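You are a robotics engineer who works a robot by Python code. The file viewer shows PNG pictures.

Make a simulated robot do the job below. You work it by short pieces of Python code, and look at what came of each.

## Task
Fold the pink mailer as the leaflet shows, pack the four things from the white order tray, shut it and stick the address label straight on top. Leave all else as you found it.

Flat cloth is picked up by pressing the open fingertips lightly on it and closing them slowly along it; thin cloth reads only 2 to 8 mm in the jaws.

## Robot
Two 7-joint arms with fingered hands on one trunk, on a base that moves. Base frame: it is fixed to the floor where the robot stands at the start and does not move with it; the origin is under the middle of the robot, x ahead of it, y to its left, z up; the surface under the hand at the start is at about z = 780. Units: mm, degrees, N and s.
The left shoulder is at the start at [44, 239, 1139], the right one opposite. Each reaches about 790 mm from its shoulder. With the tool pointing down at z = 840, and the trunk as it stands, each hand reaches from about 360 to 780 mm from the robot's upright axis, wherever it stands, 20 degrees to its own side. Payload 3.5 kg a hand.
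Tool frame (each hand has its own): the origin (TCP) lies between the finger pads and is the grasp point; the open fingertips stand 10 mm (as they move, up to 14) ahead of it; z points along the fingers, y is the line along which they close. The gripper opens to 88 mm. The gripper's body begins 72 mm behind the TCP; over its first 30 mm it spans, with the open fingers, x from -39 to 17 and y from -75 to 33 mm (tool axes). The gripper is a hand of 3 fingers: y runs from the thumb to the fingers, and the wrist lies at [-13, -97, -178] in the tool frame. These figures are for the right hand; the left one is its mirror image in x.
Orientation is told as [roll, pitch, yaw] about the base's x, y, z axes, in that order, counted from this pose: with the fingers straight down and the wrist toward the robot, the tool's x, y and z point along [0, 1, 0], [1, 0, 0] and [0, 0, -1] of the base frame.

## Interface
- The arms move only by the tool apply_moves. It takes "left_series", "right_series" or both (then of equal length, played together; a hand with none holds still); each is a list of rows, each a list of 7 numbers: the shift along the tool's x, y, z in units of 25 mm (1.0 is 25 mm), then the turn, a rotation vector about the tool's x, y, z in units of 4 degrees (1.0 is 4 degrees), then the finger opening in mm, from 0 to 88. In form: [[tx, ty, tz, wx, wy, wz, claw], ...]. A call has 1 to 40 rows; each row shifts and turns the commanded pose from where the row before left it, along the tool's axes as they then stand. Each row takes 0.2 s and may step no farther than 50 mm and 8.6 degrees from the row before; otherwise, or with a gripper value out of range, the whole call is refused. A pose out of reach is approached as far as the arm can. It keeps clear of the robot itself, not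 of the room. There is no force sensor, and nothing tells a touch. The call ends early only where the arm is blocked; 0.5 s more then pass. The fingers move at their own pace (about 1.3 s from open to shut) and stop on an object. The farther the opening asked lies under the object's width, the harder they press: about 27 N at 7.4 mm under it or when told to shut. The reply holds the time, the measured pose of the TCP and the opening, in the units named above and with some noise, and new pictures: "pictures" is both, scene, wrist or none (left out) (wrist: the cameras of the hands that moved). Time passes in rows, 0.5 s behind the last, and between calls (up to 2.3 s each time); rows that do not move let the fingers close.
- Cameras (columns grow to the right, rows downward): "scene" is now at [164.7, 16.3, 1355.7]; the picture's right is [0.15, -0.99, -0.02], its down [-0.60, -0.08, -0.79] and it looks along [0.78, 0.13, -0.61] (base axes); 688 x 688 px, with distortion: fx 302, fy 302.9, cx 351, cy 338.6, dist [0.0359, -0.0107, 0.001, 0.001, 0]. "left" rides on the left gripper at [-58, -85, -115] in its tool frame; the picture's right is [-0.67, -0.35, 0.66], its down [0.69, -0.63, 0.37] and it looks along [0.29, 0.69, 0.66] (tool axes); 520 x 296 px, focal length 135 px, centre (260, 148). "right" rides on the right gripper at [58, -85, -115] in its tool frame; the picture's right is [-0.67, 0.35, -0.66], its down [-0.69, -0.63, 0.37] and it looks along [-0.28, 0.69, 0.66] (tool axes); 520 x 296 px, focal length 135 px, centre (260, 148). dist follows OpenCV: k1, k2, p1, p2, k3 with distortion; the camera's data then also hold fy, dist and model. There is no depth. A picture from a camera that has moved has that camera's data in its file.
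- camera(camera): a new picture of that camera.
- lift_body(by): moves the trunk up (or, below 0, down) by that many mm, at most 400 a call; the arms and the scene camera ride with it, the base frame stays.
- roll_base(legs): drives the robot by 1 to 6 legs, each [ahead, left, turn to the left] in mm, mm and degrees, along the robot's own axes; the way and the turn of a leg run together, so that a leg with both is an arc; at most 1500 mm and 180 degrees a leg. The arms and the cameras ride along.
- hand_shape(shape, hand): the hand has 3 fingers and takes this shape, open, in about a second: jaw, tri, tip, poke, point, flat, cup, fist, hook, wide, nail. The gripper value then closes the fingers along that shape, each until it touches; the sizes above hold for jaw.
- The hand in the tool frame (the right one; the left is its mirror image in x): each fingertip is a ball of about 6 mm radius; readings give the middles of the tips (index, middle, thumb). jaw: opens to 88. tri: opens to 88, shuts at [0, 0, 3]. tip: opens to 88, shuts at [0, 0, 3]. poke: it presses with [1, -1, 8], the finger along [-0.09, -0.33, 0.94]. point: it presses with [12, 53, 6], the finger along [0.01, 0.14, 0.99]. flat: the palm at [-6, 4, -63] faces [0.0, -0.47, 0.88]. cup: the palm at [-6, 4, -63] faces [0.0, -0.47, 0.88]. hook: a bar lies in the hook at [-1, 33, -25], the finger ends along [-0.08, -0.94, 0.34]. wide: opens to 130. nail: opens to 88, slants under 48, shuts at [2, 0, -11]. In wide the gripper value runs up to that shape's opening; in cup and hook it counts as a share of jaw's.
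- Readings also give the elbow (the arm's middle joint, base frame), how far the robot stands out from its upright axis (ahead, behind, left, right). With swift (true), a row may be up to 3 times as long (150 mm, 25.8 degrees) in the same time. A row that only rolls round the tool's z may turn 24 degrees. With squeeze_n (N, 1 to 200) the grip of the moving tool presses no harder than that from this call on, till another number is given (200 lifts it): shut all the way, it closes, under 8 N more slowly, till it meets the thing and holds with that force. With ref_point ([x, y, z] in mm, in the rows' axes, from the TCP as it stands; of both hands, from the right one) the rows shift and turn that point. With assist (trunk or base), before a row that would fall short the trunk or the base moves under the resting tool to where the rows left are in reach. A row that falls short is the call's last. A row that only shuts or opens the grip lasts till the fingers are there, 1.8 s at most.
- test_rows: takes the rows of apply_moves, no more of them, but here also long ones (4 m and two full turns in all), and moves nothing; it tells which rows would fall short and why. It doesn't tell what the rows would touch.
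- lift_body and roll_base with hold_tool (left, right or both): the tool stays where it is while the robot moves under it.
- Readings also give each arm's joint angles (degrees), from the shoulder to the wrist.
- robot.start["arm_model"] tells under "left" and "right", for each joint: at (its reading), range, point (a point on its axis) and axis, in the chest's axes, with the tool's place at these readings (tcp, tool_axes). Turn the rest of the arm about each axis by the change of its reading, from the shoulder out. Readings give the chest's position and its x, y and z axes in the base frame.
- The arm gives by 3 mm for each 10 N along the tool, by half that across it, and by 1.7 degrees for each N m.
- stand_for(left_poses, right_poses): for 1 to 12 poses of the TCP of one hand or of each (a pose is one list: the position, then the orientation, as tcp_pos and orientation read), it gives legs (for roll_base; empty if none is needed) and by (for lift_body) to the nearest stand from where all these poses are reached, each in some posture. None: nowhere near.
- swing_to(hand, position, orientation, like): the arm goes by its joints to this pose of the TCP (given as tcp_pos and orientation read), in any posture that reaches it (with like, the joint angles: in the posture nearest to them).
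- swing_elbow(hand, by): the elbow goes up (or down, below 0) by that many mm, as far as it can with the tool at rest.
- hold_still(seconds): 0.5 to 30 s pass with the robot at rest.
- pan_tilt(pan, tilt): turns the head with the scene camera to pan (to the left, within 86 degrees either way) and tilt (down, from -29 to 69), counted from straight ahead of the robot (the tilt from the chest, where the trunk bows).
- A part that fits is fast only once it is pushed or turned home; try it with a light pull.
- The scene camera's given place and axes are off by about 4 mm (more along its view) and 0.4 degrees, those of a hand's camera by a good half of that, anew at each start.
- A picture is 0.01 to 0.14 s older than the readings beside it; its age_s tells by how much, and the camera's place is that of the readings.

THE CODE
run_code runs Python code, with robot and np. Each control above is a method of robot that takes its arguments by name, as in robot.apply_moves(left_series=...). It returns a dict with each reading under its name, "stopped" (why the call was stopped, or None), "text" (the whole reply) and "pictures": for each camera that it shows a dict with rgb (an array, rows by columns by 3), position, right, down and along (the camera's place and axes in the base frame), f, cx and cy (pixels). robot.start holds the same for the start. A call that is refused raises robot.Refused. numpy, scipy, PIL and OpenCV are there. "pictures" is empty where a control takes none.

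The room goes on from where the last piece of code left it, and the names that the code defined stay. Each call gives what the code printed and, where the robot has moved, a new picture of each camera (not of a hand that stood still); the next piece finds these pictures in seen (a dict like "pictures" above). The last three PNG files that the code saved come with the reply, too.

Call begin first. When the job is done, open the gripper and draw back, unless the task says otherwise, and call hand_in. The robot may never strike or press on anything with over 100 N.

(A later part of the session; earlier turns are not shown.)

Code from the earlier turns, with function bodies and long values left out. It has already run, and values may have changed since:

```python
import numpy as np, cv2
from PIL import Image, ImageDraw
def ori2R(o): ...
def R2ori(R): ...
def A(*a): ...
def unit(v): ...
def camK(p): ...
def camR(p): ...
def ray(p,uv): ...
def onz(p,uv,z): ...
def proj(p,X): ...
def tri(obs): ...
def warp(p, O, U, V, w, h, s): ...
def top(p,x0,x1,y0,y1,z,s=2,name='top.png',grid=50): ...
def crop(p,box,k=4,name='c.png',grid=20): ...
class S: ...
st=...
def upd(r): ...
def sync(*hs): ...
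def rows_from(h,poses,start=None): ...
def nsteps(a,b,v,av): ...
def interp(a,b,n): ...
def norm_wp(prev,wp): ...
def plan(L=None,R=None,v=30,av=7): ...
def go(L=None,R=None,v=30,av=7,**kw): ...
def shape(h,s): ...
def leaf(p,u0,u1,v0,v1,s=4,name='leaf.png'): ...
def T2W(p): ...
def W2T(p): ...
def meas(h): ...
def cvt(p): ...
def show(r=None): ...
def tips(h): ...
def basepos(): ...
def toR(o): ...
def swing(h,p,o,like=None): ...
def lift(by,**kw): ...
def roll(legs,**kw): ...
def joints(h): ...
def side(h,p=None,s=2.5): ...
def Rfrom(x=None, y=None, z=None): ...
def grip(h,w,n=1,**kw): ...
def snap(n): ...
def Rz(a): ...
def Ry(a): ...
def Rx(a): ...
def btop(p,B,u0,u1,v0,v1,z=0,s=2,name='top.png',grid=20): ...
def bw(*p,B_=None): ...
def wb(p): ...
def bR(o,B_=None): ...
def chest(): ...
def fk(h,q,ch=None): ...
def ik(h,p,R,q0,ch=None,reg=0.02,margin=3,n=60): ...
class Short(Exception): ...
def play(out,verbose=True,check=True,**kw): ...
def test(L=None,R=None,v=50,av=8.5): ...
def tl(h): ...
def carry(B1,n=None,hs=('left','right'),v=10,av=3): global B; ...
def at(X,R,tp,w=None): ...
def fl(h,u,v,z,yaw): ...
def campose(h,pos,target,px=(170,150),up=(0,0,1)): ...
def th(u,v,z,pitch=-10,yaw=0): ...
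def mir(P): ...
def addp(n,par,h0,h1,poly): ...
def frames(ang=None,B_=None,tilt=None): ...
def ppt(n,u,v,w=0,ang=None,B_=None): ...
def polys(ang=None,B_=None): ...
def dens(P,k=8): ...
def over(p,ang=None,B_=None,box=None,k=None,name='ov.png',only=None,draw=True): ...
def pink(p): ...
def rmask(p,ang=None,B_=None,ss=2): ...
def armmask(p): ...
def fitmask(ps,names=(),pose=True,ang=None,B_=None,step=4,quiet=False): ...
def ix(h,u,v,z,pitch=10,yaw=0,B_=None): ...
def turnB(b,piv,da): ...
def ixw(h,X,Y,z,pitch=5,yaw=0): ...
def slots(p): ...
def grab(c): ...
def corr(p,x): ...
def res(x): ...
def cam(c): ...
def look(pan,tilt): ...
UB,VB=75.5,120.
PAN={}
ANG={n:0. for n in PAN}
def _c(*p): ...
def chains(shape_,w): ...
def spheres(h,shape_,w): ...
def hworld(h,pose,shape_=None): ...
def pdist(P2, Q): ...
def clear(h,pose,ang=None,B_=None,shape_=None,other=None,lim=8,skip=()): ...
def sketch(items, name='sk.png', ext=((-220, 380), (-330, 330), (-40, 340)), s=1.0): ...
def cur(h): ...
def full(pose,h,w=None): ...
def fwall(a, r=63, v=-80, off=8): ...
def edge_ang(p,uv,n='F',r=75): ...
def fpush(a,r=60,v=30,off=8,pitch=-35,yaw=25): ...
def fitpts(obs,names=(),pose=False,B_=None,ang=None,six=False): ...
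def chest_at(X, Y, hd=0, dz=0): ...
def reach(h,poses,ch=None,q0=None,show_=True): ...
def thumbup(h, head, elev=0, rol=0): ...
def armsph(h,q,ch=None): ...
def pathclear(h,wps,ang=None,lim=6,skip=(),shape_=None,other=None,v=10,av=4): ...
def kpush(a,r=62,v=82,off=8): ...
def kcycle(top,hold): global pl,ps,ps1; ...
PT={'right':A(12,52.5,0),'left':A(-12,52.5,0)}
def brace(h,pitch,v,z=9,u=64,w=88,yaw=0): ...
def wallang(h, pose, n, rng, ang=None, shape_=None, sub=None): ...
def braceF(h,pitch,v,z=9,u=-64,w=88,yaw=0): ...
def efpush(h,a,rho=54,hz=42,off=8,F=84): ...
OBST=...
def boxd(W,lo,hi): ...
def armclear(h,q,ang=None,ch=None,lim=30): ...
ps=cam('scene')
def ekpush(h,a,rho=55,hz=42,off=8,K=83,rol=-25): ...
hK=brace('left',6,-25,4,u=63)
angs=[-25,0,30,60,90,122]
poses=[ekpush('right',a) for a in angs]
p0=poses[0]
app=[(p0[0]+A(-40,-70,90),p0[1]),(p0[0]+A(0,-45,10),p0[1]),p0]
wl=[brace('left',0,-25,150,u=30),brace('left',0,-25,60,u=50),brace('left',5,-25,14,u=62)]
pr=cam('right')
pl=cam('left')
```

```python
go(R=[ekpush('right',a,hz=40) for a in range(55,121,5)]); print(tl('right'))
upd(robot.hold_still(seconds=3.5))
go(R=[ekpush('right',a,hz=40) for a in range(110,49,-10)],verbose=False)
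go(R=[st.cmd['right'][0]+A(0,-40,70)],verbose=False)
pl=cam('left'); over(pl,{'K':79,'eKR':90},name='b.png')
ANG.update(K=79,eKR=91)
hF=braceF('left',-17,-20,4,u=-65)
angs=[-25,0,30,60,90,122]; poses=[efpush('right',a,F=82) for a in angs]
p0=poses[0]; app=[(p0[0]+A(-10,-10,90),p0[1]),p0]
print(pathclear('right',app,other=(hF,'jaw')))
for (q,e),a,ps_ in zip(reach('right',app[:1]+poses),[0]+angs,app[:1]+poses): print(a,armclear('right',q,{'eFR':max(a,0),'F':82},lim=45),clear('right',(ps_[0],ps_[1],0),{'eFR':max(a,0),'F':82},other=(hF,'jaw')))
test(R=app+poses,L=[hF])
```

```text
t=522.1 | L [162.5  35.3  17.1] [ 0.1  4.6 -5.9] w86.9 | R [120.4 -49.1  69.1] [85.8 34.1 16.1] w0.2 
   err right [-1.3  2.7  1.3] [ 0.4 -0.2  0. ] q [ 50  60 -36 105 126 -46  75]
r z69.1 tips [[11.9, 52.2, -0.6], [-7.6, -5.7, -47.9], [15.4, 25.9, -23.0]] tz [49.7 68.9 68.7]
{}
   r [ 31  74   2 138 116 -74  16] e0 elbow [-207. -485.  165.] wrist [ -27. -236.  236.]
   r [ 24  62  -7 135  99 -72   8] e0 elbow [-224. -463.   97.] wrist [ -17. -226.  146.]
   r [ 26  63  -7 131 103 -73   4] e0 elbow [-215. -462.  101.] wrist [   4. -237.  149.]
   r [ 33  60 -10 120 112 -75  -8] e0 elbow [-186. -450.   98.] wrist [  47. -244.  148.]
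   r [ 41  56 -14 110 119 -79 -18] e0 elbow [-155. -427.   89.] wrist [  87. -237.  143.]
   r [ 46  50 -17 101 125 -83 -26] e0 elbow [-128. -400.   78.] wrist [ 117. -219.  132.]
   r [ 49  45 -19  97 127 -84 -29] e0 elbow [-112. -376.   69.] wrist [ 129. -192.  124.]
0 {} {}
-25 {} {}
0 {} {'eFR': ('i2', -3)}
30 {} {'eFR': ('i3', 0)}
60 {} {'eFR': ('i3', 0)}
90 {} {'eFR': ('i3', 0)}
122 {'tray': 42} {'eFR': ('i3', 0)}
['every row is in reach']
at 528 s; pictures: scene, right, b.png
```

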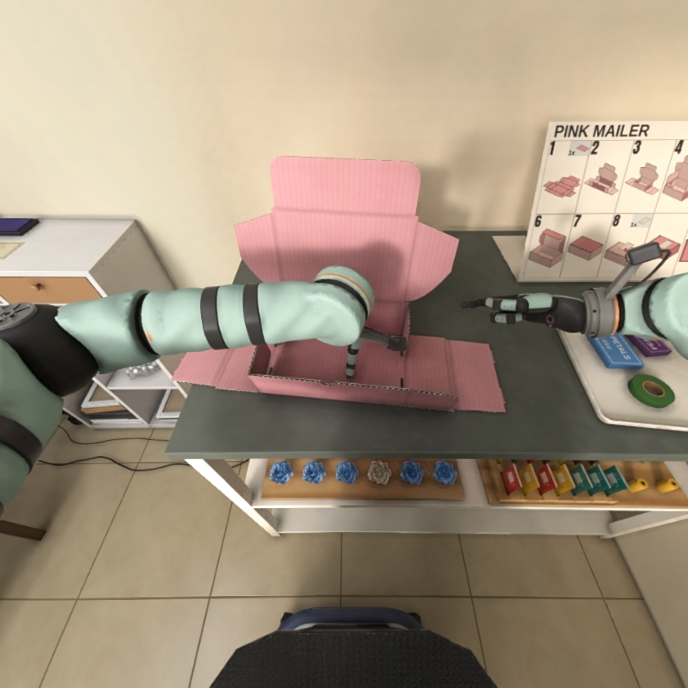

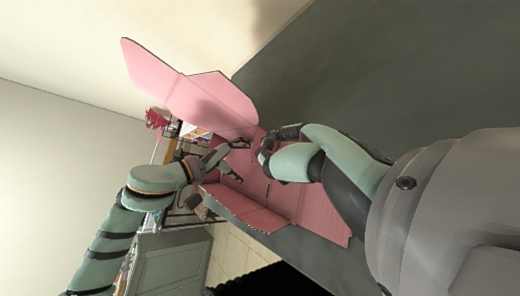

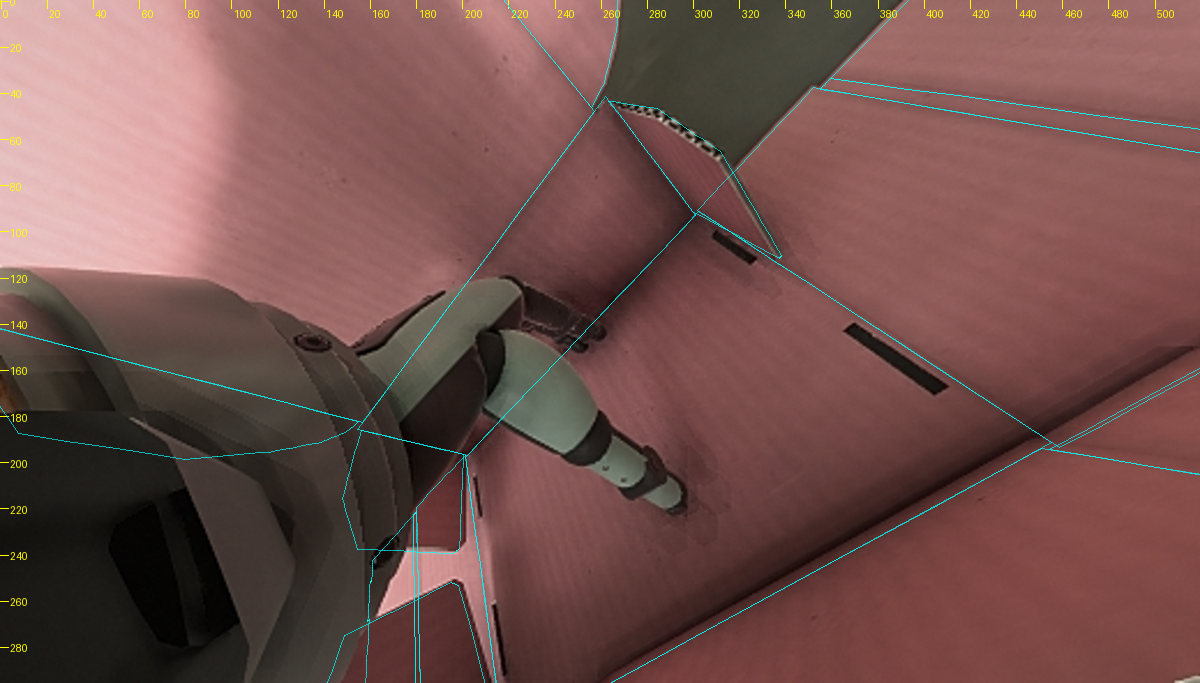

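```python
go(L=[brace('left',3,-25,16,u=60),braceF('left',-10,-20,16,u=-55),braceF('left',-15,-20,13,u=-65)],v=12,verbose=False)
go(L=[hF],v=3); print(tl('left'))
go(R=app,v=25,verbose=False); print(W2T(st.r['right_elbow']),armclear('right',joints('right'),lim=50))
go(R=[efpush('right',a,F=82) for a in range(-20,61,5)]); print(W2T(st.r['right_elbow']),armclear('right',joints('right'),lim=50))
assert min(list(armclear('right',joints('right'),lim=50).values())+[99])>25
go(R=[efpush('right',a,F=82) for a in range(65,121,5)])
upd(robot.hold_still(seconds=3.5))
go(R=[efpush('right',a,F=82) for a in range(110,49,-10)],verbose=False)
go(R=[st.cmd['right'][0]+A(0,-30,90)],verbose=False)
go(L=[braceF('left',-8,-20,5,u=-64)],av=4,verbose=False)
go(L=[braceF('left',-5,-20,16,u=-55),braceF('left',-5,-20,110,u=-55),(A(80,250,170),[0,0,-25],60)],verbose=False)
ps=cam('scene'); pl=cam('left'); pr=cam('right')
ANG.update(F=80,eFR=90); a,B=fitmask([ps,pl,pr],['K','lid'],step=2); ANG.update(a)
over(ps); Image.fromarray(np.vstack([over(pl,k=2,name=None),over(pr,k=2,name=None)])).save('b.png')
```

```text
t=530.8 | L [132.1  45.7  24.6] [ -0.4 -16.5  -5.9] w87.0 | R [ 128.4 -152.9  133.9] [88.1 33.  17.3] w0.0 
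   err left [0.4 1.5 4.7] [-0.3  0.5  0.2] q [  88   40  -76  119   57 -108  128]
l z24.6 tips [[-4.1, 47.0, 2.8], [8.7, 51.2, 3.2], [1.1, -50.2, 0.7]] tz [35.3 36.   9.7]
[-227.1 -459.7  100.4] {}
t=539.9 | L [131.   45.4  22.3] [  0.2 -16.2  -6.5] w81.0 | R [  95.2 -132.9   33.5] [ -0.3 -17.4  77.4] w80.8 
   err right [-1.4  2.7 -0.4] [ 0.  -0.3  0.1] q [ 40  56 -13 111 119 -79 -18]
[-159.5 -423.5   90.7] {}
t=543.4 | L [130.2  46.   22.8] [  0.2 -16.2  -6.5] w81.0 | R [120.1 -76.1  28.9] [ -0.3 -24.7  88.3] w80.8 
   err right [-0.   3.2  0.1] [ 0.1 -0.3 -0. ] q [ 48  45 -18  98 126 -84 -29]
fit B [151.8  61.1  -6.1] {'K': np.float64(81.7), 'lid': np.float64(-2.2)} cost 9686
at 557 s; pictures: scene, right, left, ov.png, b.png
```

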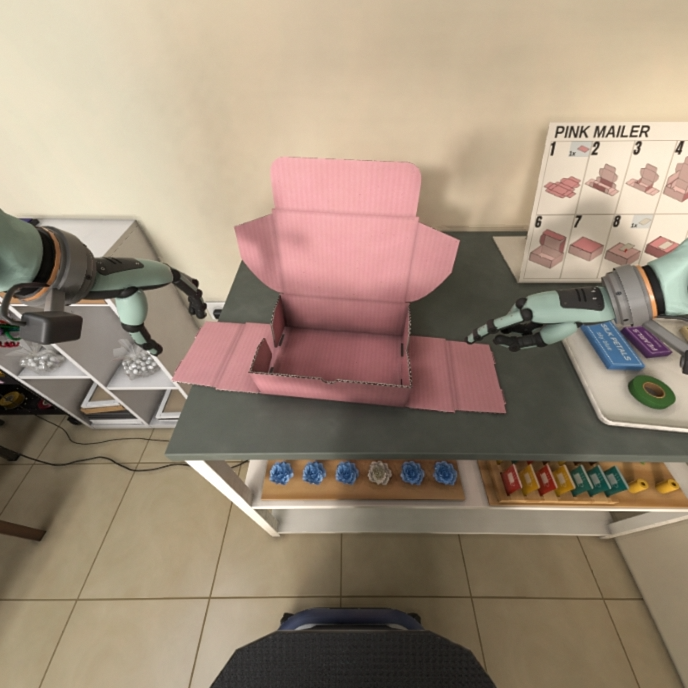

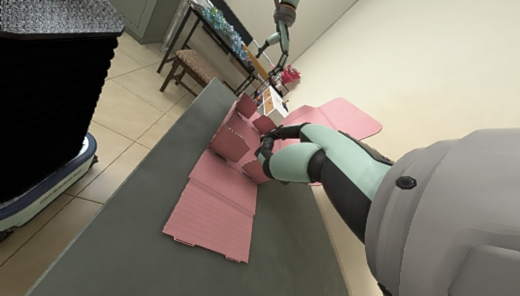

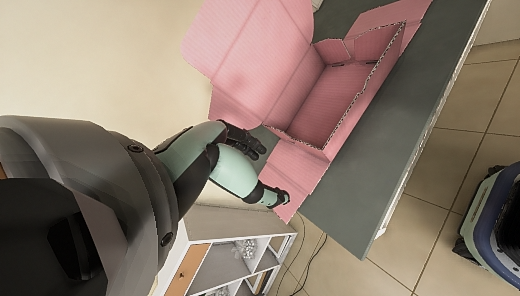

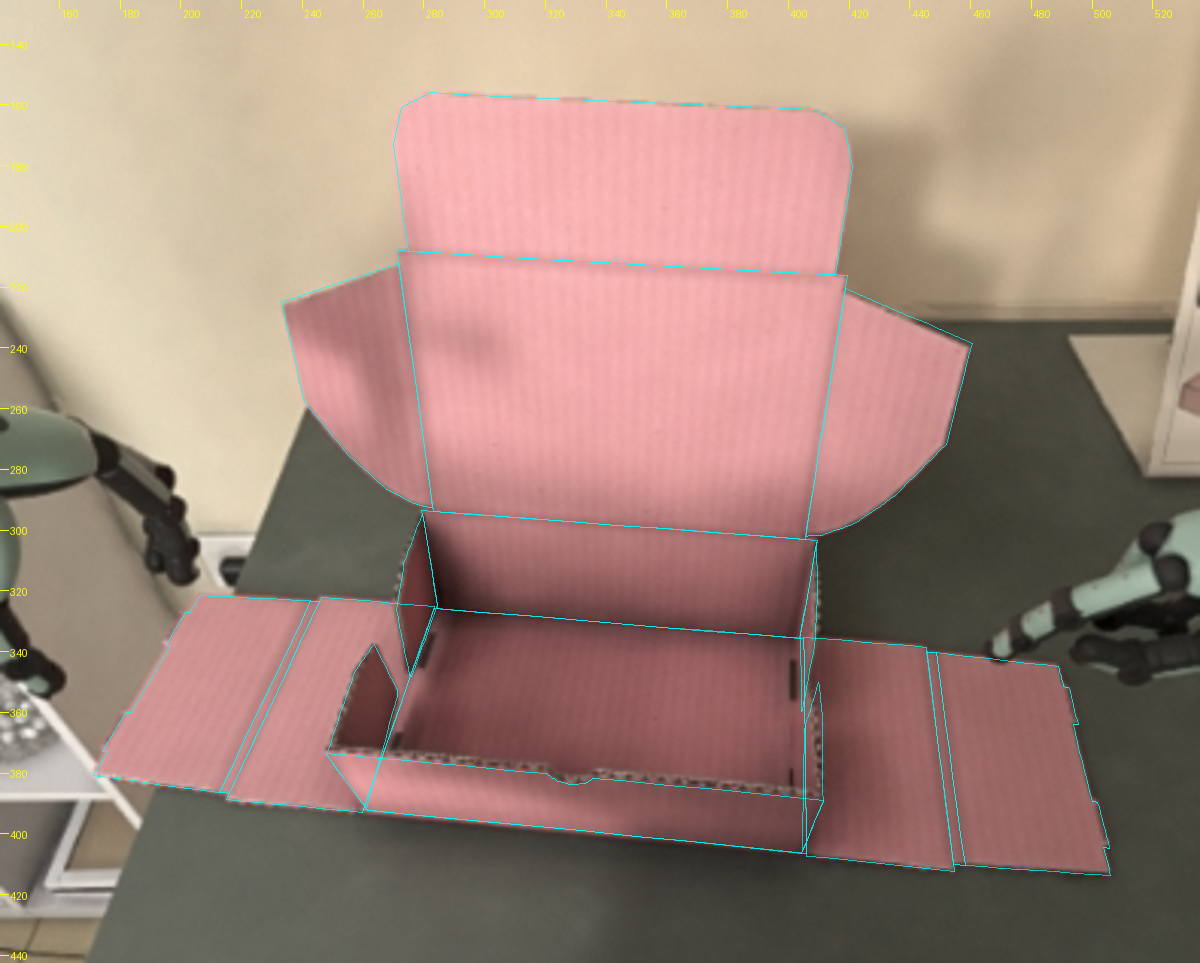

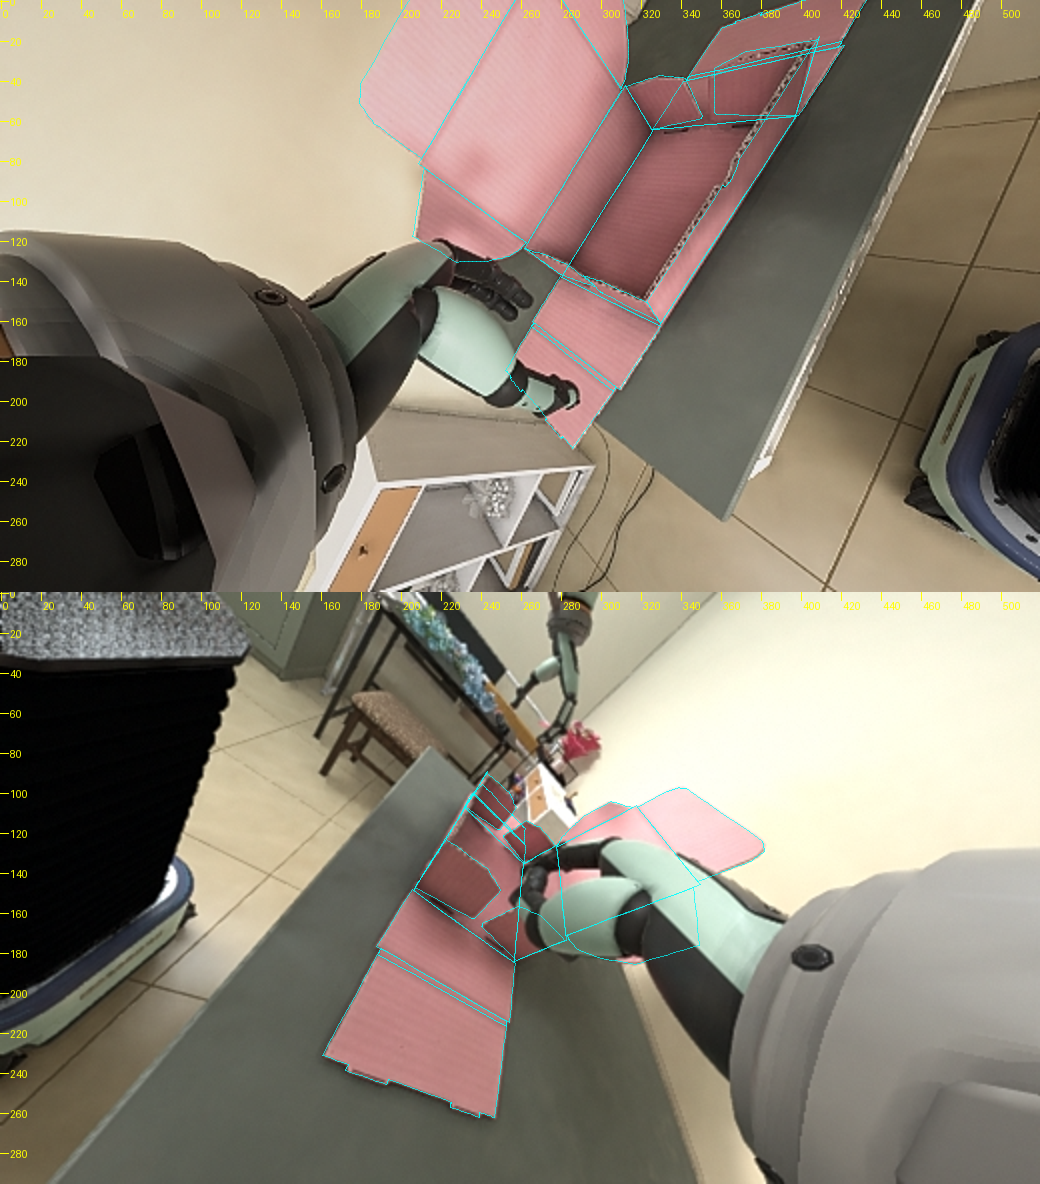

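```python
ANG.update(F=81,K=80,lid=0); B=A(151.2,61.5,-6.1)
go(R=[(A(60,-150,150),[0,0,60])],verbose=False)
shape('right','jaw'); shape('left','point')
roll([[-15,35,0]])
ps=cam('scene'); a,B=fitmask([ps],step=2)
hR=(bw(0,-45,7),bR([0,0,75]),88)
wr=[(hR[0]+A(0,0,120),hR[1],88),(hR[0]+A(0,0,12),hR[1])]
print(pathclear('right',wr,skip=('base',)))
go(R=wr,v=25,verbose=False); go(R=[hR],v=3); print(tl('right'),armclear('right',joints('right')))
def fp(a): return at(ppt('F',-UB-58,70,-8,{'F':a}),bR([0,-25,-50]),PT['left'],0)
p0=fp(66); wl=[(p0[0]+A(-10,10,80),p0[1]),p0]
print(pathclear('left',wl),clear('left',fp(94),{'F':93},other=(cur('right'),None))); test(L=wl+[fp(94)])
def kp(a,v=98): return at(ppt('K',UB+58,v,-8,{'K':a}),thumbup('left',-100,-12,-10),PT['left'],0)
k0=kp(66); wk=[(kp(66,190)[0]+A(-60,30,70),k0[1]),kp(66,190),k0]
print(clear('left',k0,lim=12),clear('left',kp(92),{'K':92})); reach('left',wk)
```

```text
t=563.9 | L [ 65.3 286.5 168.1] [ -0.2   0.  -24.8] w80.6 | R [  43.1 -113.7  151. ] [ 0.2  0.1 60.1] w81.6 
base [-421.9   74.4    0.2]
fit B [150.8  61.6  -6.1] {} cost 3562
{}
t=571.4 | L [ 64.8 286.3 168.2] [ -0.2  -0.1 -24.8] w80.6 | R [147.   16.2  12. ] [-0.4 -0.7 69.1] w81.2 
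   err right [ 1.  -0.7  5. ] [ 0.5 -0.6  0.1] q [ 68  42 -40  96  97 -82   9]
r z12.0 tips [[4.5, 47.8, 2.6], [-9.3, 50.0, 3.7], [0.9, -51.1, 1.1]] tz [10.   9.  10.3] {}
{} {'F': ('i3', -1)}
['every row is in reach']
{} {'K': ('i3', 0)}
   l [  83   36    8   16  161 -161   71] e36 elbow [-24. 405. 191.] wrist [236. 443. 142.]
   l [  85   31    2    5  156 -161   61] e92 elbow [-14. 373. 192.] wrist [232. 398.  90.]
   l [  85   23   68    5   65 -130   36] e72 elbow [-17. 363. 170.] wrist [243. 343.  54.]
at 572 s; pictures: scene, right, left
```

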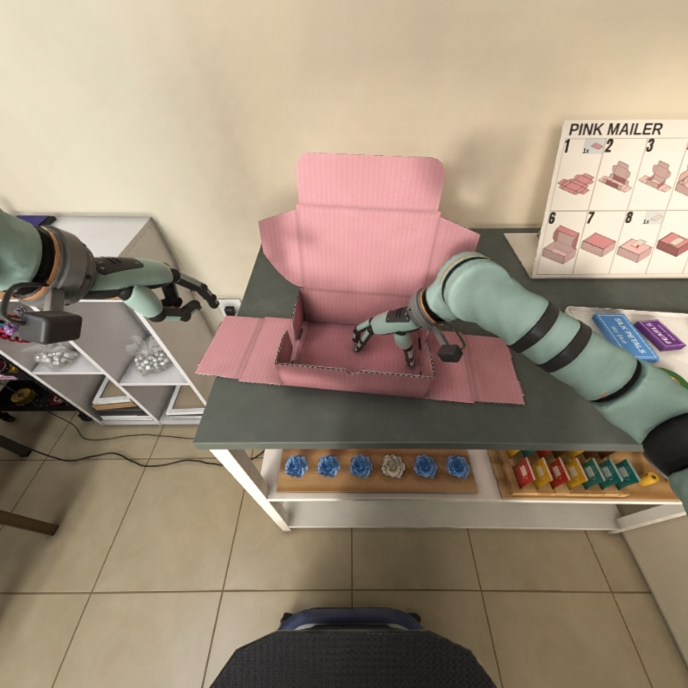

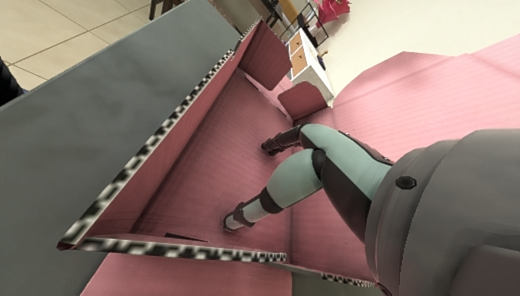

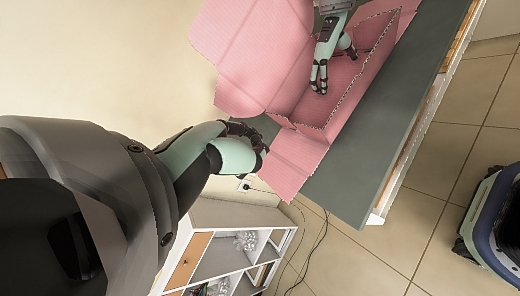

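```python
go(L=wl,v=25,verbose=False); go(L=[fp(a) for a in range(70,95,4)]+[fp(95)]); upd(robot.hold_still(seconds=2))
pr1=cam('right')
go(L=[fp(a) for a in range(90,69,-5)],verbose=False)
pr=cam('right')
Image.fromarray(np.vstack([over(pr1,{'F':92},k=2,name=None),over(pr,{'F':87},k=2,name=None)])).save('b.png')
def kp(a,v=162): return at(ppt('dL',232,v,-8,{'K':a}),thumbup('left',-72,-5,-10),PT['left'],0)
k0=kp(72); wk=[st.cmd['left'][0]+A(-10,40,90),(kp(72,215)[0],k0[1]),k0]
print(pathclear('left',wk),clear('left',kp(92),{'K':92})); test(L=wk+[kp(95)])
```

```text
t=580.0 | L [ 61.7 185.   39. ] [  0.  -25.1 -56.3] w80.6 | R [147.2  16.2  12.4] [-0.2 -0.8 69.1] w81.8 
   err left [-1.9 -0.7  0.7] [-0.1 -0.1 -0.2] q [ 54  76 -48 130  64 -28  28]
{} {'dL': ('i3', 0)}
['left hand would fall short: row 14 (row 14: joint 5 at its end (1 is at the shoulder); short by 6.0 mm and 2.0 degrees; another posture of the arm reaches the last pose; with assist the robot looks for a place from which the rows are in reach)']
at 587 s; pictures: scene, left, b.png
```

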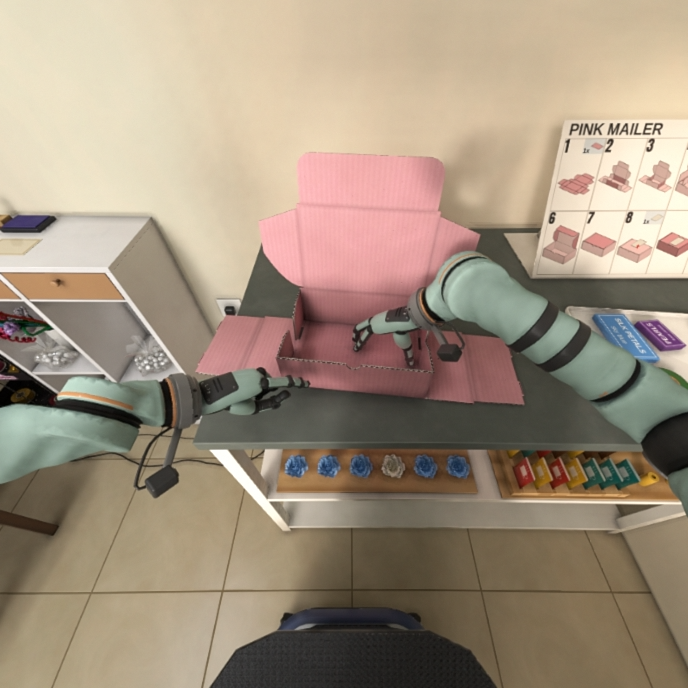

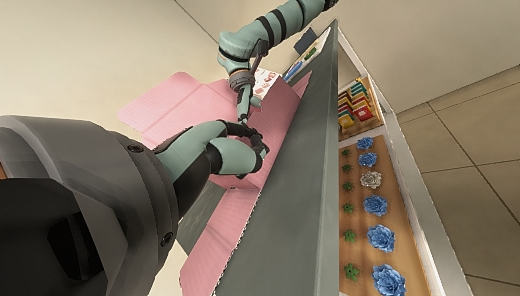

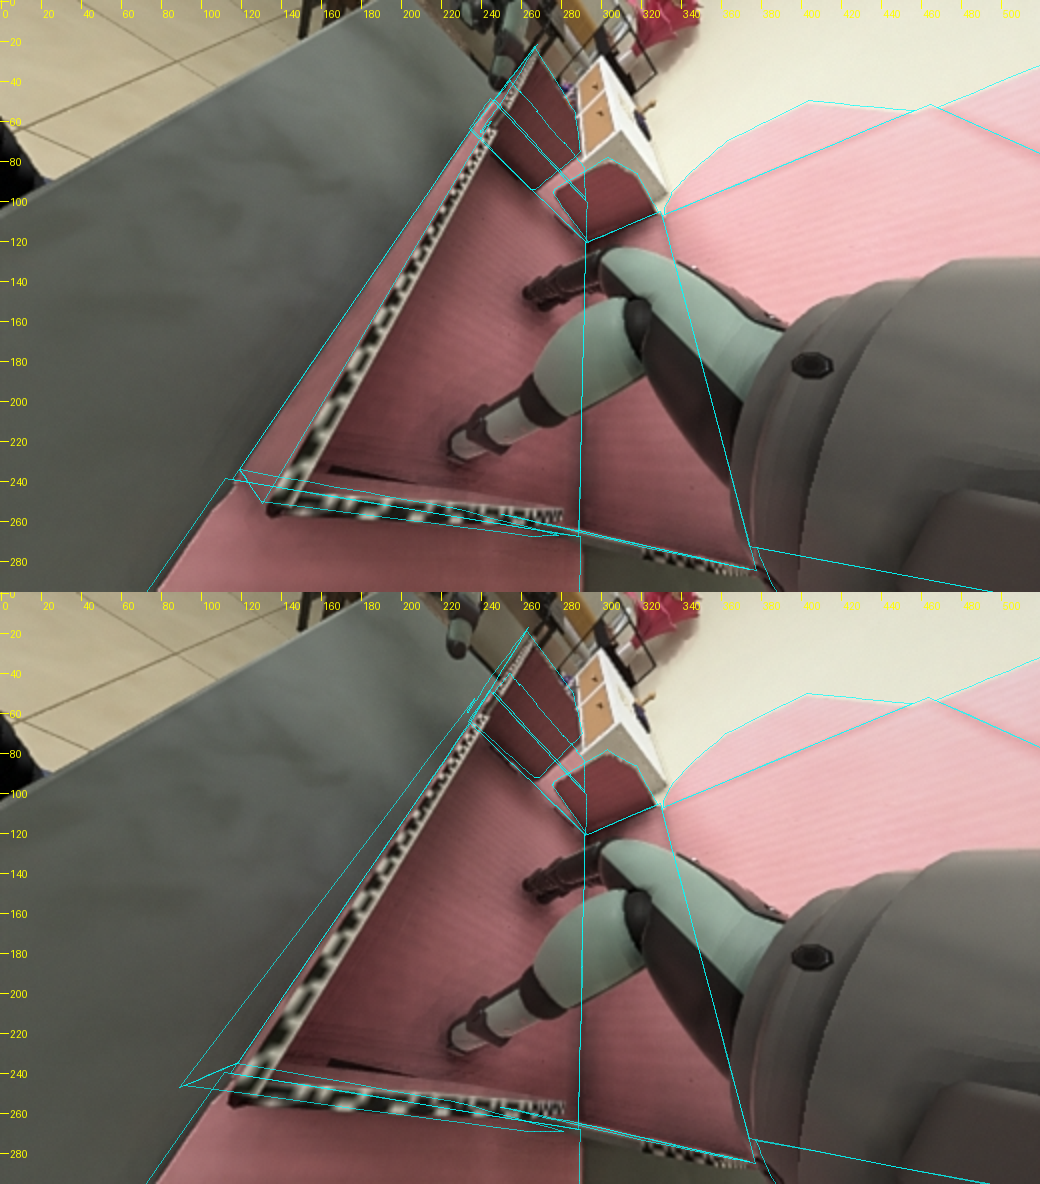

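```python
ANG['F']=91
def fin(a): return at(ppt('F',-UB-63,62,6,{'F':a}),bR([0,0,-80]),PT['left'],0)
p0=fin(102); wl=[st.cmd['left'][0]+A(-5,0,80),(p0[0]+A(0,0,60),p0[1]),p0]
print(pathclear('left',wl),clear('left',fin(85),{'F':85},other=(cur('right'),None)))
go(L=wl,v=25,verbose=False); go(L=[fin(a) for a in (96,92,89,86,85,85)],verbose=False); print(wb(tips('left')[0])); pr1=cam('right')
go(L=[fin(92),fin(100),(fin(100)[0]+A(0,0,60),None)],verbose=False); pr=cam('right')
Image.fromarray(np.vstack([over(pr1,{'F':85},k=2,name=None),over(pr,{'F':87},k=2,name=None)])).save('b.png')
def kp(a,v=162): return at(ppt('dL',232,v,-8,{'K':a}),thumbup('left',-68,-15,-30),PT['left'],0)
k0=kp(73); wk=[st.cmd['left'][0]+A(0,110,30),(kp(73,210)[0],k0[1]),k0]
print(pathclear('left',wk),clear('left',kp(92),{'K':92})); test(L=wk+[kp(95)])
```

```text
{'F': ('24/25', ('t3', 6))} {'F': ('i3', 0)}
[-72.8  61.3  66.5]
{} {'dL': ('i3', 0)}
['every row is in reach']
at 598 s; pictures: scene, left, b.png
```

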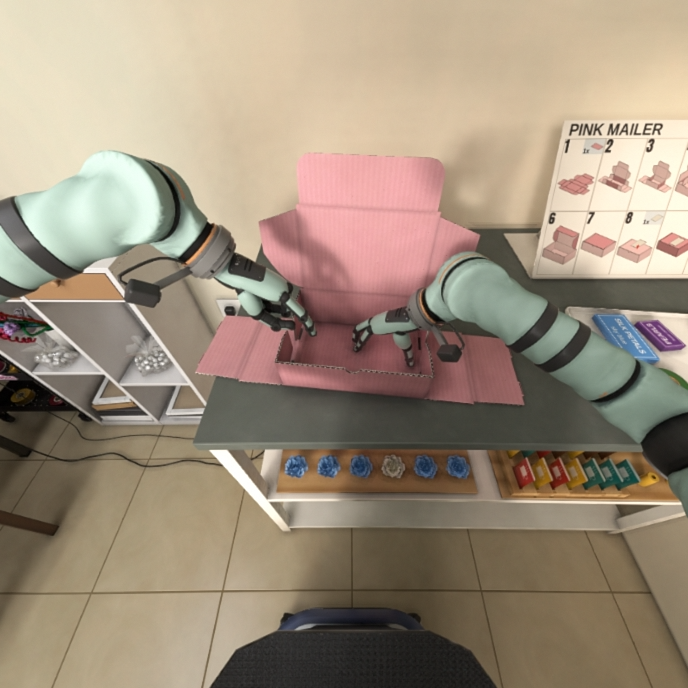

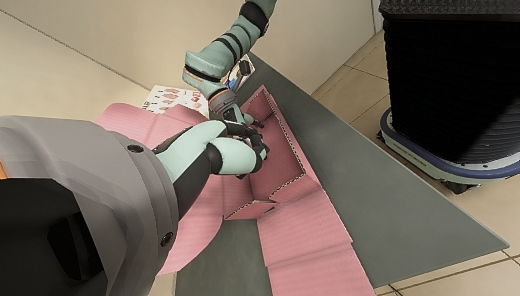

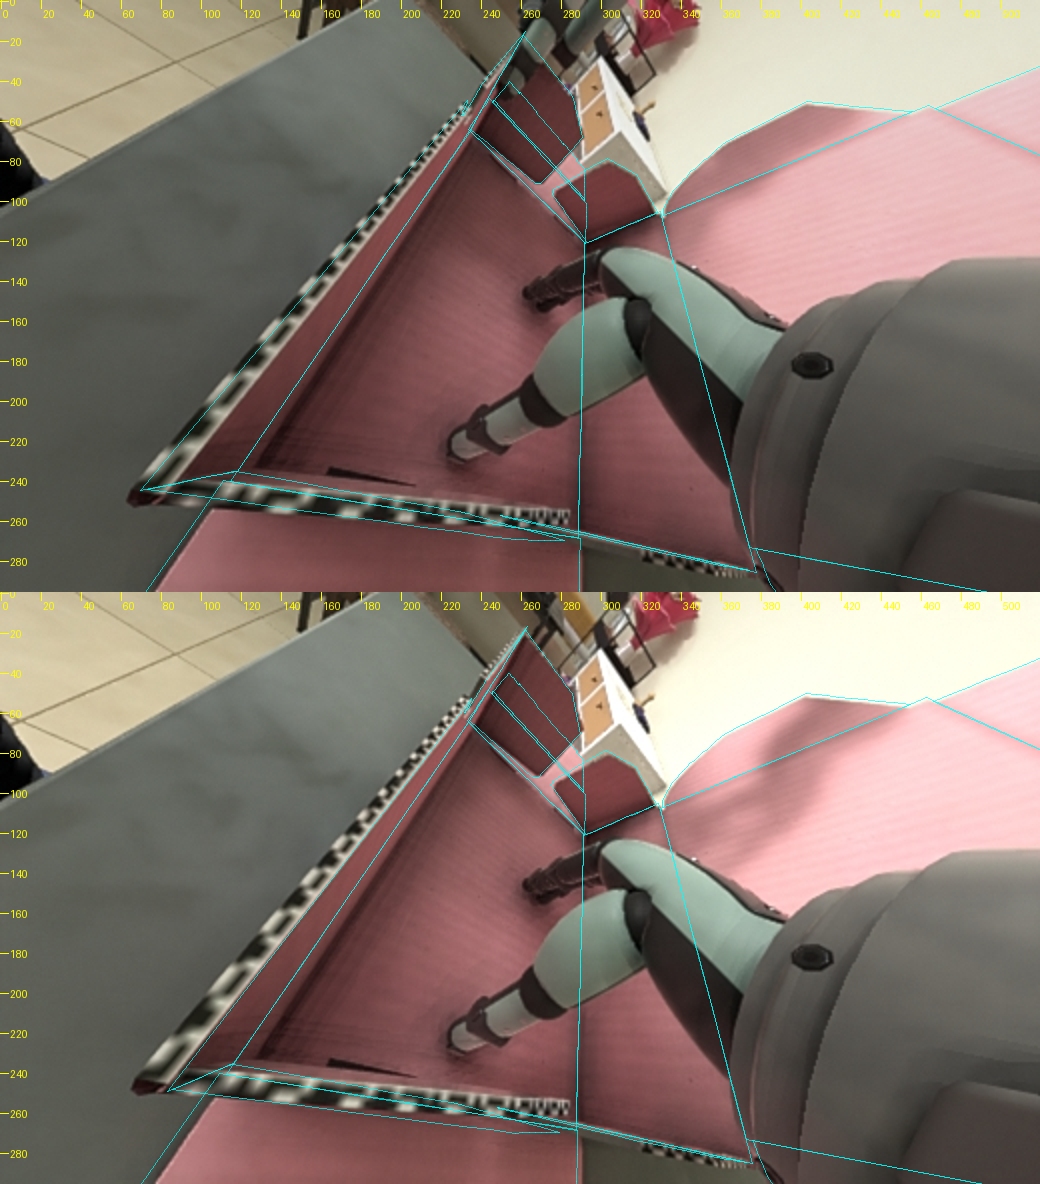

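```python
ANG['F']=87
go(L=wk,v=25,verbose=False); go(L=[kp(a) for a in (77,80,83,86,88,89,89)],v=5); pl1=cam('left'); pr1=cam('right')
go(L=[kp(a) for a in (86,83,80,77)]+[kp(77,210)],v=10,verbose=False)
pl=cam('left'); pr=cam('right'); ps=cam('scene')
a,_=fitmask([ps,pl,pr],['K','lid','dL'],pose=False,ang={'K':86},step=2); ANG.update(a)
Image.fromarray(np.vstack([over(pl,k=2,name=None),over(pr,k=2,name=None)])).save('b.png')
```

```text
t=610.7 | L [204.8 231.4 177.1] [-98.1  32.2 -23.3] w0.0 | R [148.8  16.4  11. ] [-0.3 -0.8 69. ] w81.8 
   err left [-1.6 -0.8  0.8] [ 0.1 -0.1  0.1] q [ 59  45 -10  75 140 -86  84]
fit B [150.8  61.6  -6.1] {'K': np.float64(84.0), 'lid': np.float64(-0.3), 'dL': np.float64(1.6)} cost 34968
at 616 s; pictures: scene, left, b.png
```

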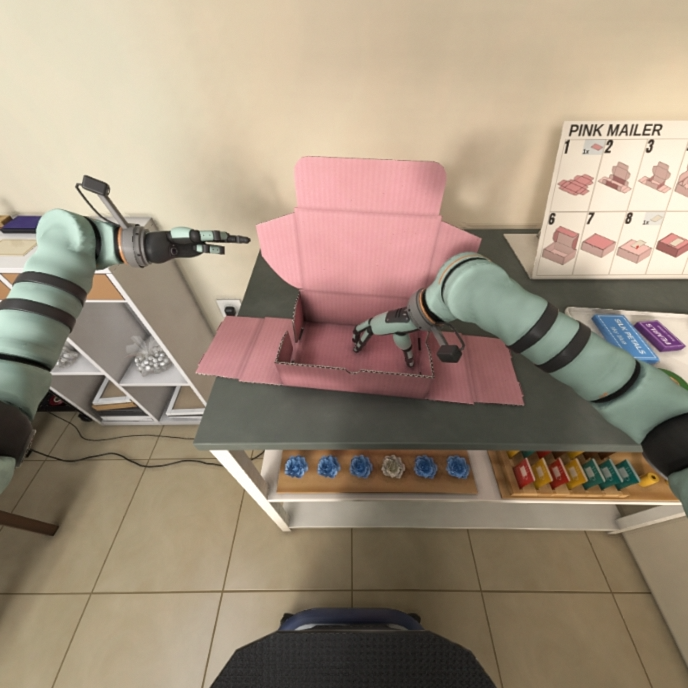

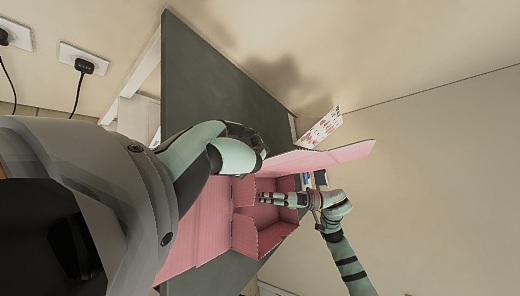

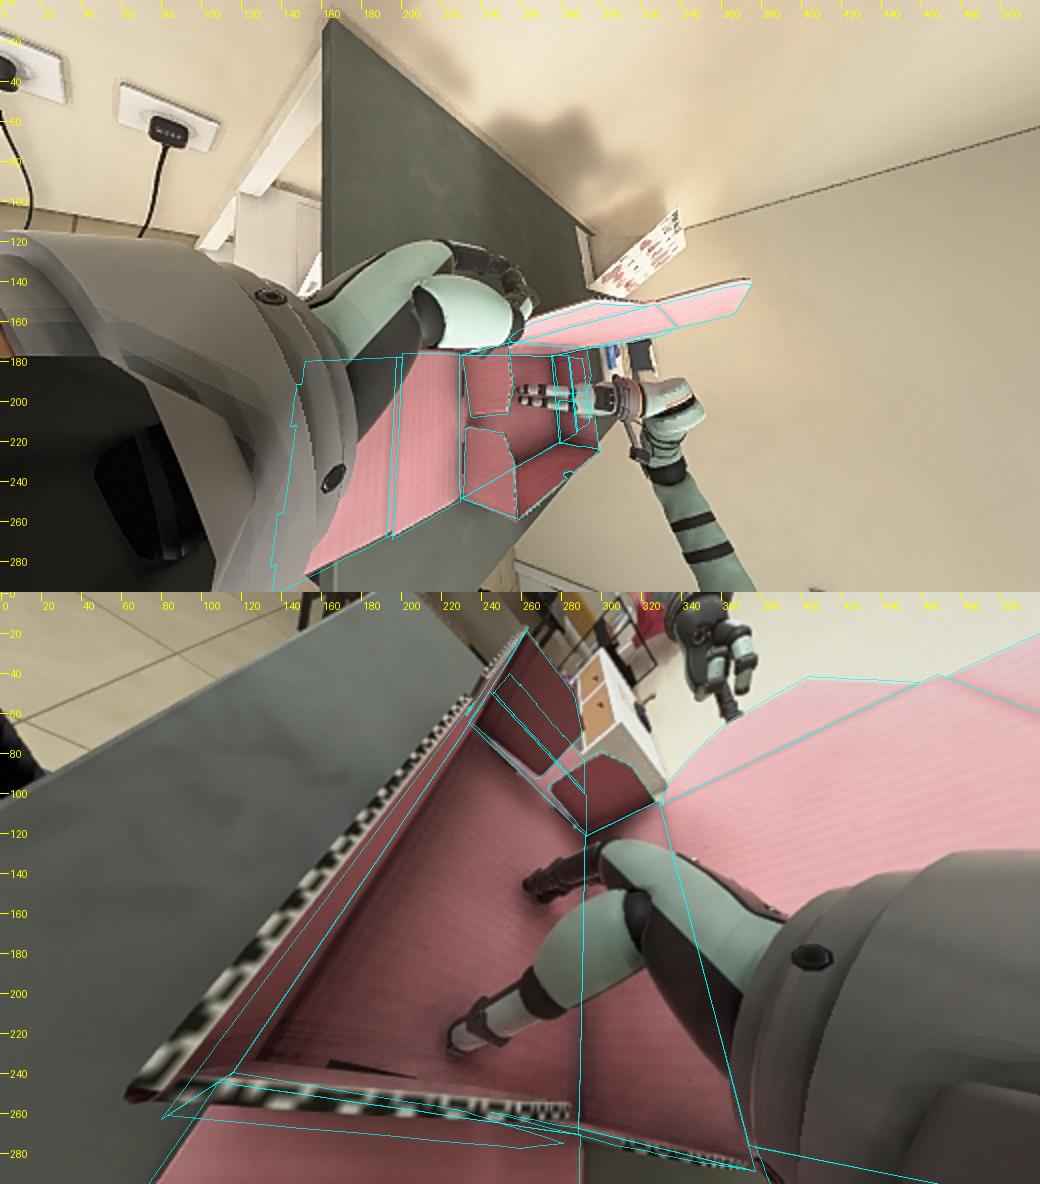

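```python
go(L=[kp(78)],v=10,verbose=False); go(L=[kp(a) for a in (83,86,89,91,92,92)],v=5,verbose=False)
go(L=[kp(a) for a in (88,84,80)]+[kp(80,210)],v=10,verbose=False)
pl=cam('left'); ps=cam('scene')
a,_=fitmask([ps,pl],['K','lid'],pose=False,ang={'K':87,'dL':0},step=2); ANG.update(a)
go(L=[(bw(0,300,130),bR([0,-25,-90]))],verbose=False)
shape('left','nail'); grip('left',44)
def slift(h,a,r=143,off=8,u=0):
    s=1 if h=='left' else -1; n='SL' if s==1 else 'SR'
    return at(ppt(n,u,s*(VB+r),-off,{n:a}),bR([0,np.interp(a,[0,40,90],[-25,-25,-20]),-s*90]),A(0,-28,-11),44)
for a in (0,20,45,70,90): print(a,clear('left',slift('left',a),{'SL':a},other=(cur('right'),None)),clear('left',slift('left',a),{'SL':a-8,'bL':8,'IL':8}))
p0=slift('left',0); pre=(p0[0]+Rz(B[2])@A(0,32,-2),p0[1],44); print(bw(0,263,0))
wl=[(pre[0]+A(0,0,60),pre[1]),pre,(p0[0]+A(0,0,-2),p0[1])]
print(pathclear('left',wl)); test(L=wl+[slift('left',a) for a in (20,45,70,90)])
```

```text
fit B [150.8  61.6  -6.1] {'K': np.float64(88.3), 'lid': np.float64(-4.8)} cost 10550
0 {'IL': ('t3', 0)} {'IL': ('t3', -2)}
20 {'IL': ('t3', 0)} {'IL': ('t3', -2)}
45 {'IL': ('t3', 0)} {'IL': ('t3', -2)}
70 {'IL': ('t3', 0)} {'IL': ('t3', -2)}
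90 {'IL': ('t3', 0)} {'IL': ('t3', -2)}
[178.6 323.2   0. ]
{'IL': ('17/19', ('t3', 2))}
['every row is in reach']
at 638 s; pictures: scene, left
```

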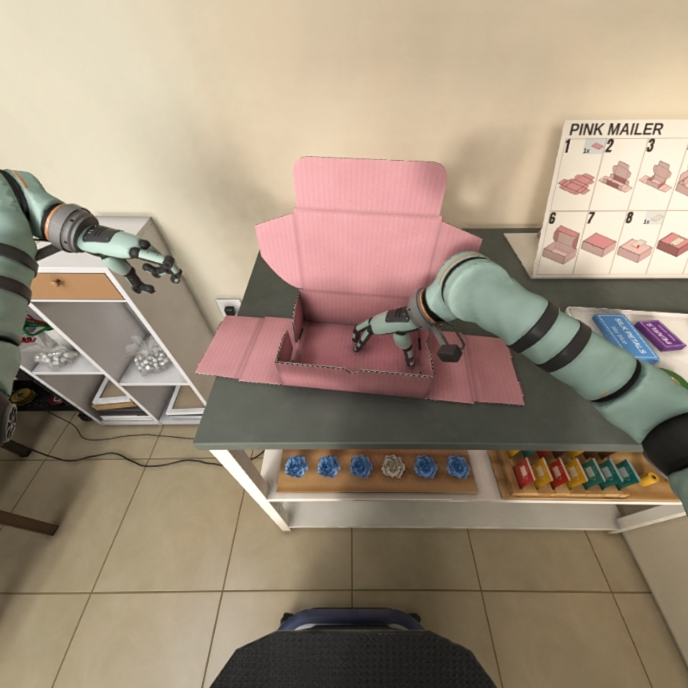

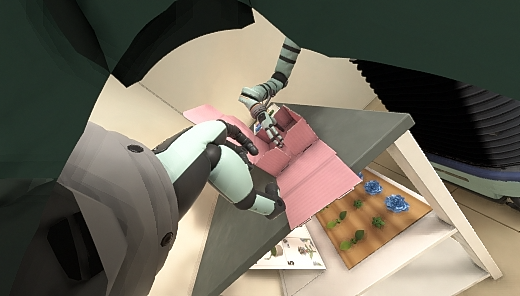

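```python
print(joints('left'))
ANG.update(K=86.5,lid=-1)
go(L=[(bw(0,300,130),bR([0,-20,-65]))],R=[(hR[0]+A(0,0,14),hR[1])],verbose=False)
roll([[45,130,0]],hold_tool='both')
ps=look(-15,38); a,B=fitmask([ps],step=2)
hR=(bw(0,-45,7),bR([0,0,75]),88); go(R=[(hR[0]+A(0,0,10),hR[1])],verbose=False); go(R=[hR],v=3)
def slift(h,a,r=143,off=8,u=0):
    s=1 if h=='left' else -1; n='SL' if s==1 else 'SR'
    return at(ppt(n,u,s*(VB+r),-off,{n:a}),bR([0,np.interp(a,[0,40,90],[-24,-24,-20]),-s*68]),A(0,-28,-11),44)
for a in (0,20,45,70,90): print(a,clear('left',slift('left',a),{'SL':a},other=(cur('right'),None)))
p0=slift('left',0); pre=(p0[0]+Rz(B[2])@A(0,32,-2),p0[1],44)
wl=[(pre[0]+A(0,0,60),pre[1]),pre,(p0[0]+A(0,0,-2),p0[1])]
print(pathclear('left',wl)); test(L=wl+[slift('left',a) for a in (20,45,70,90)]); reach('left',wl+[slift('left',90)]); print(joints('left'))
```

```text
[  71.7   46.2    1.2   51.4  161.5 -148.   -15.2]
t=645.5 | L [181.4 358.1 130.8] [  0.2 -20.1 -71.1] w44.3 | R [147.5  16.   22.2] [-0.1  0.2 69.1] w81.8 
base [-379.4  201.3    0.2]
fit B [153.5  62.4  -6.2] {} cost 5704
t=651.2 | L [180.6 359.  130.5] [  0.2 -20.1 -71.1] w44.3 | R [146.5  17.3  11. ] [-0.3 -0.9 68.9] w81.1 
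   err right [-2.2 -0.4  4. ] [ 0.7 -0.6  0.1] q [ 52  62 -29 108 108 -80  -1]
0 {'IL': ('t3', -1)}
20 {'IL': ('t3', 0)}
45 {'IL': ('t3', 0)}
70 {'IL': ('t3', 0)}
90 {'IL': ('t3', 0)}
{'IL': ('18/19', ('t3', 1))}
['every row is in reach']
   l [  49   22    7   96  109 -109  -10] e0 elbow [-77. 519.  20.] wrist [175. 439. 150.]
   l [  44   17    8   92  104 -107  -20] e0 elbow [-100.  501.   -2.] wrist [175. 439.  90.]
   l [  45   14    6   94   99 -105  -19] e0 elbow [-100.  483.   -6.] wrist [171. 407.  90.]
   l [  67   11   -8   99   93 -108   14] e0 elbow [-15. 428.  71.] wrist [159. 266. 248.]
[  54.5   34.4    5.2  103.2  117.3 -112.2    6.9]
at 652 s; pictures: scene, left
```

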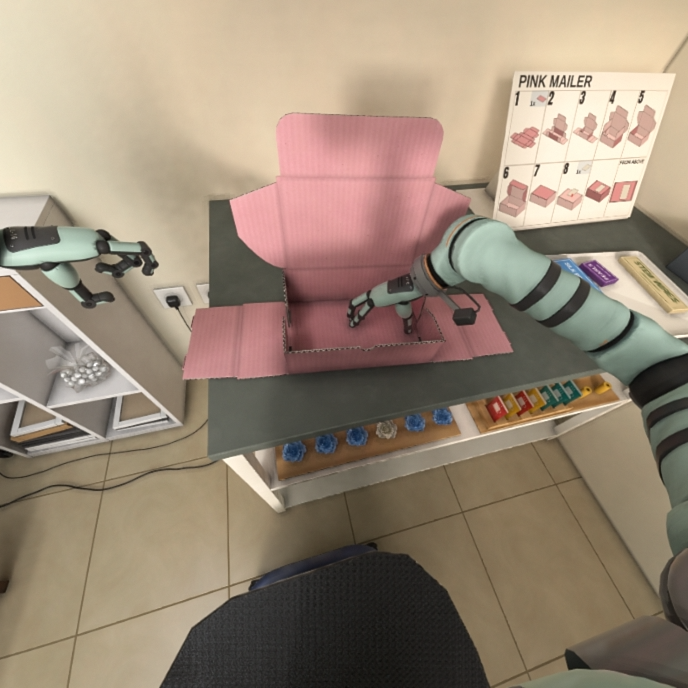

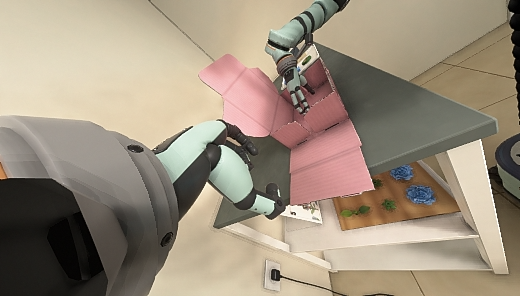

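```python
def elbow(h,by):
    r=upd(robot.swing_elbow(hand=h,by=by)); print('elbow',h,W2T(st.r[h+'_elbow']),joints(h))
elbow('left',120)
go(L=wl[:2],v=20,verbose=False); print(wb(tips('left')[2]))
go(L=wl[2:],v=8,verbose=False); print(wb(tips('left')[2]))
go(L=[slift('left',a) for a in range(3,46,3)],v=10)
ps=cam('scene'); pl=cam('left'); pr=cam('right')
a,_=fitmask([ps,pl],['SL','bL'],pose=False,ang={'SL':40,'bL':8},step=3)
over(ps,a); Image.fromarray(np.vstack([over(pl,a,k=2,name=None),over(pr,a,k=2,name=None)])).save('b.png')
```

```text
elbow left [-82.8 676.1 191. ] [ 62.5  67.9 -29.5 103.7 127.2 -65.8 -15.1]
[ -0.9 296.2  -6.3]
[ -0.8 263.7  -7.3]
t=662.9 | L [185.8 260.4  98.1] [  0.  -23.9 -74.2] w44.3 | R [147.4  16.6  11.4] [-0.2 -1.2 68.9] w77.2 
   err left [-0.2  1.5 -0.5] [-0.3 -0.1 -0.1] q [ 66  53 -36 102 113 -59 -12]
fit B [153.5  62.4  -6.2] {'SL': np.float64(35.6), 'bL': np.float64(17.3)} cost 7431
at 665 s; pictures: scene, right, left, ov.png, b.png
```

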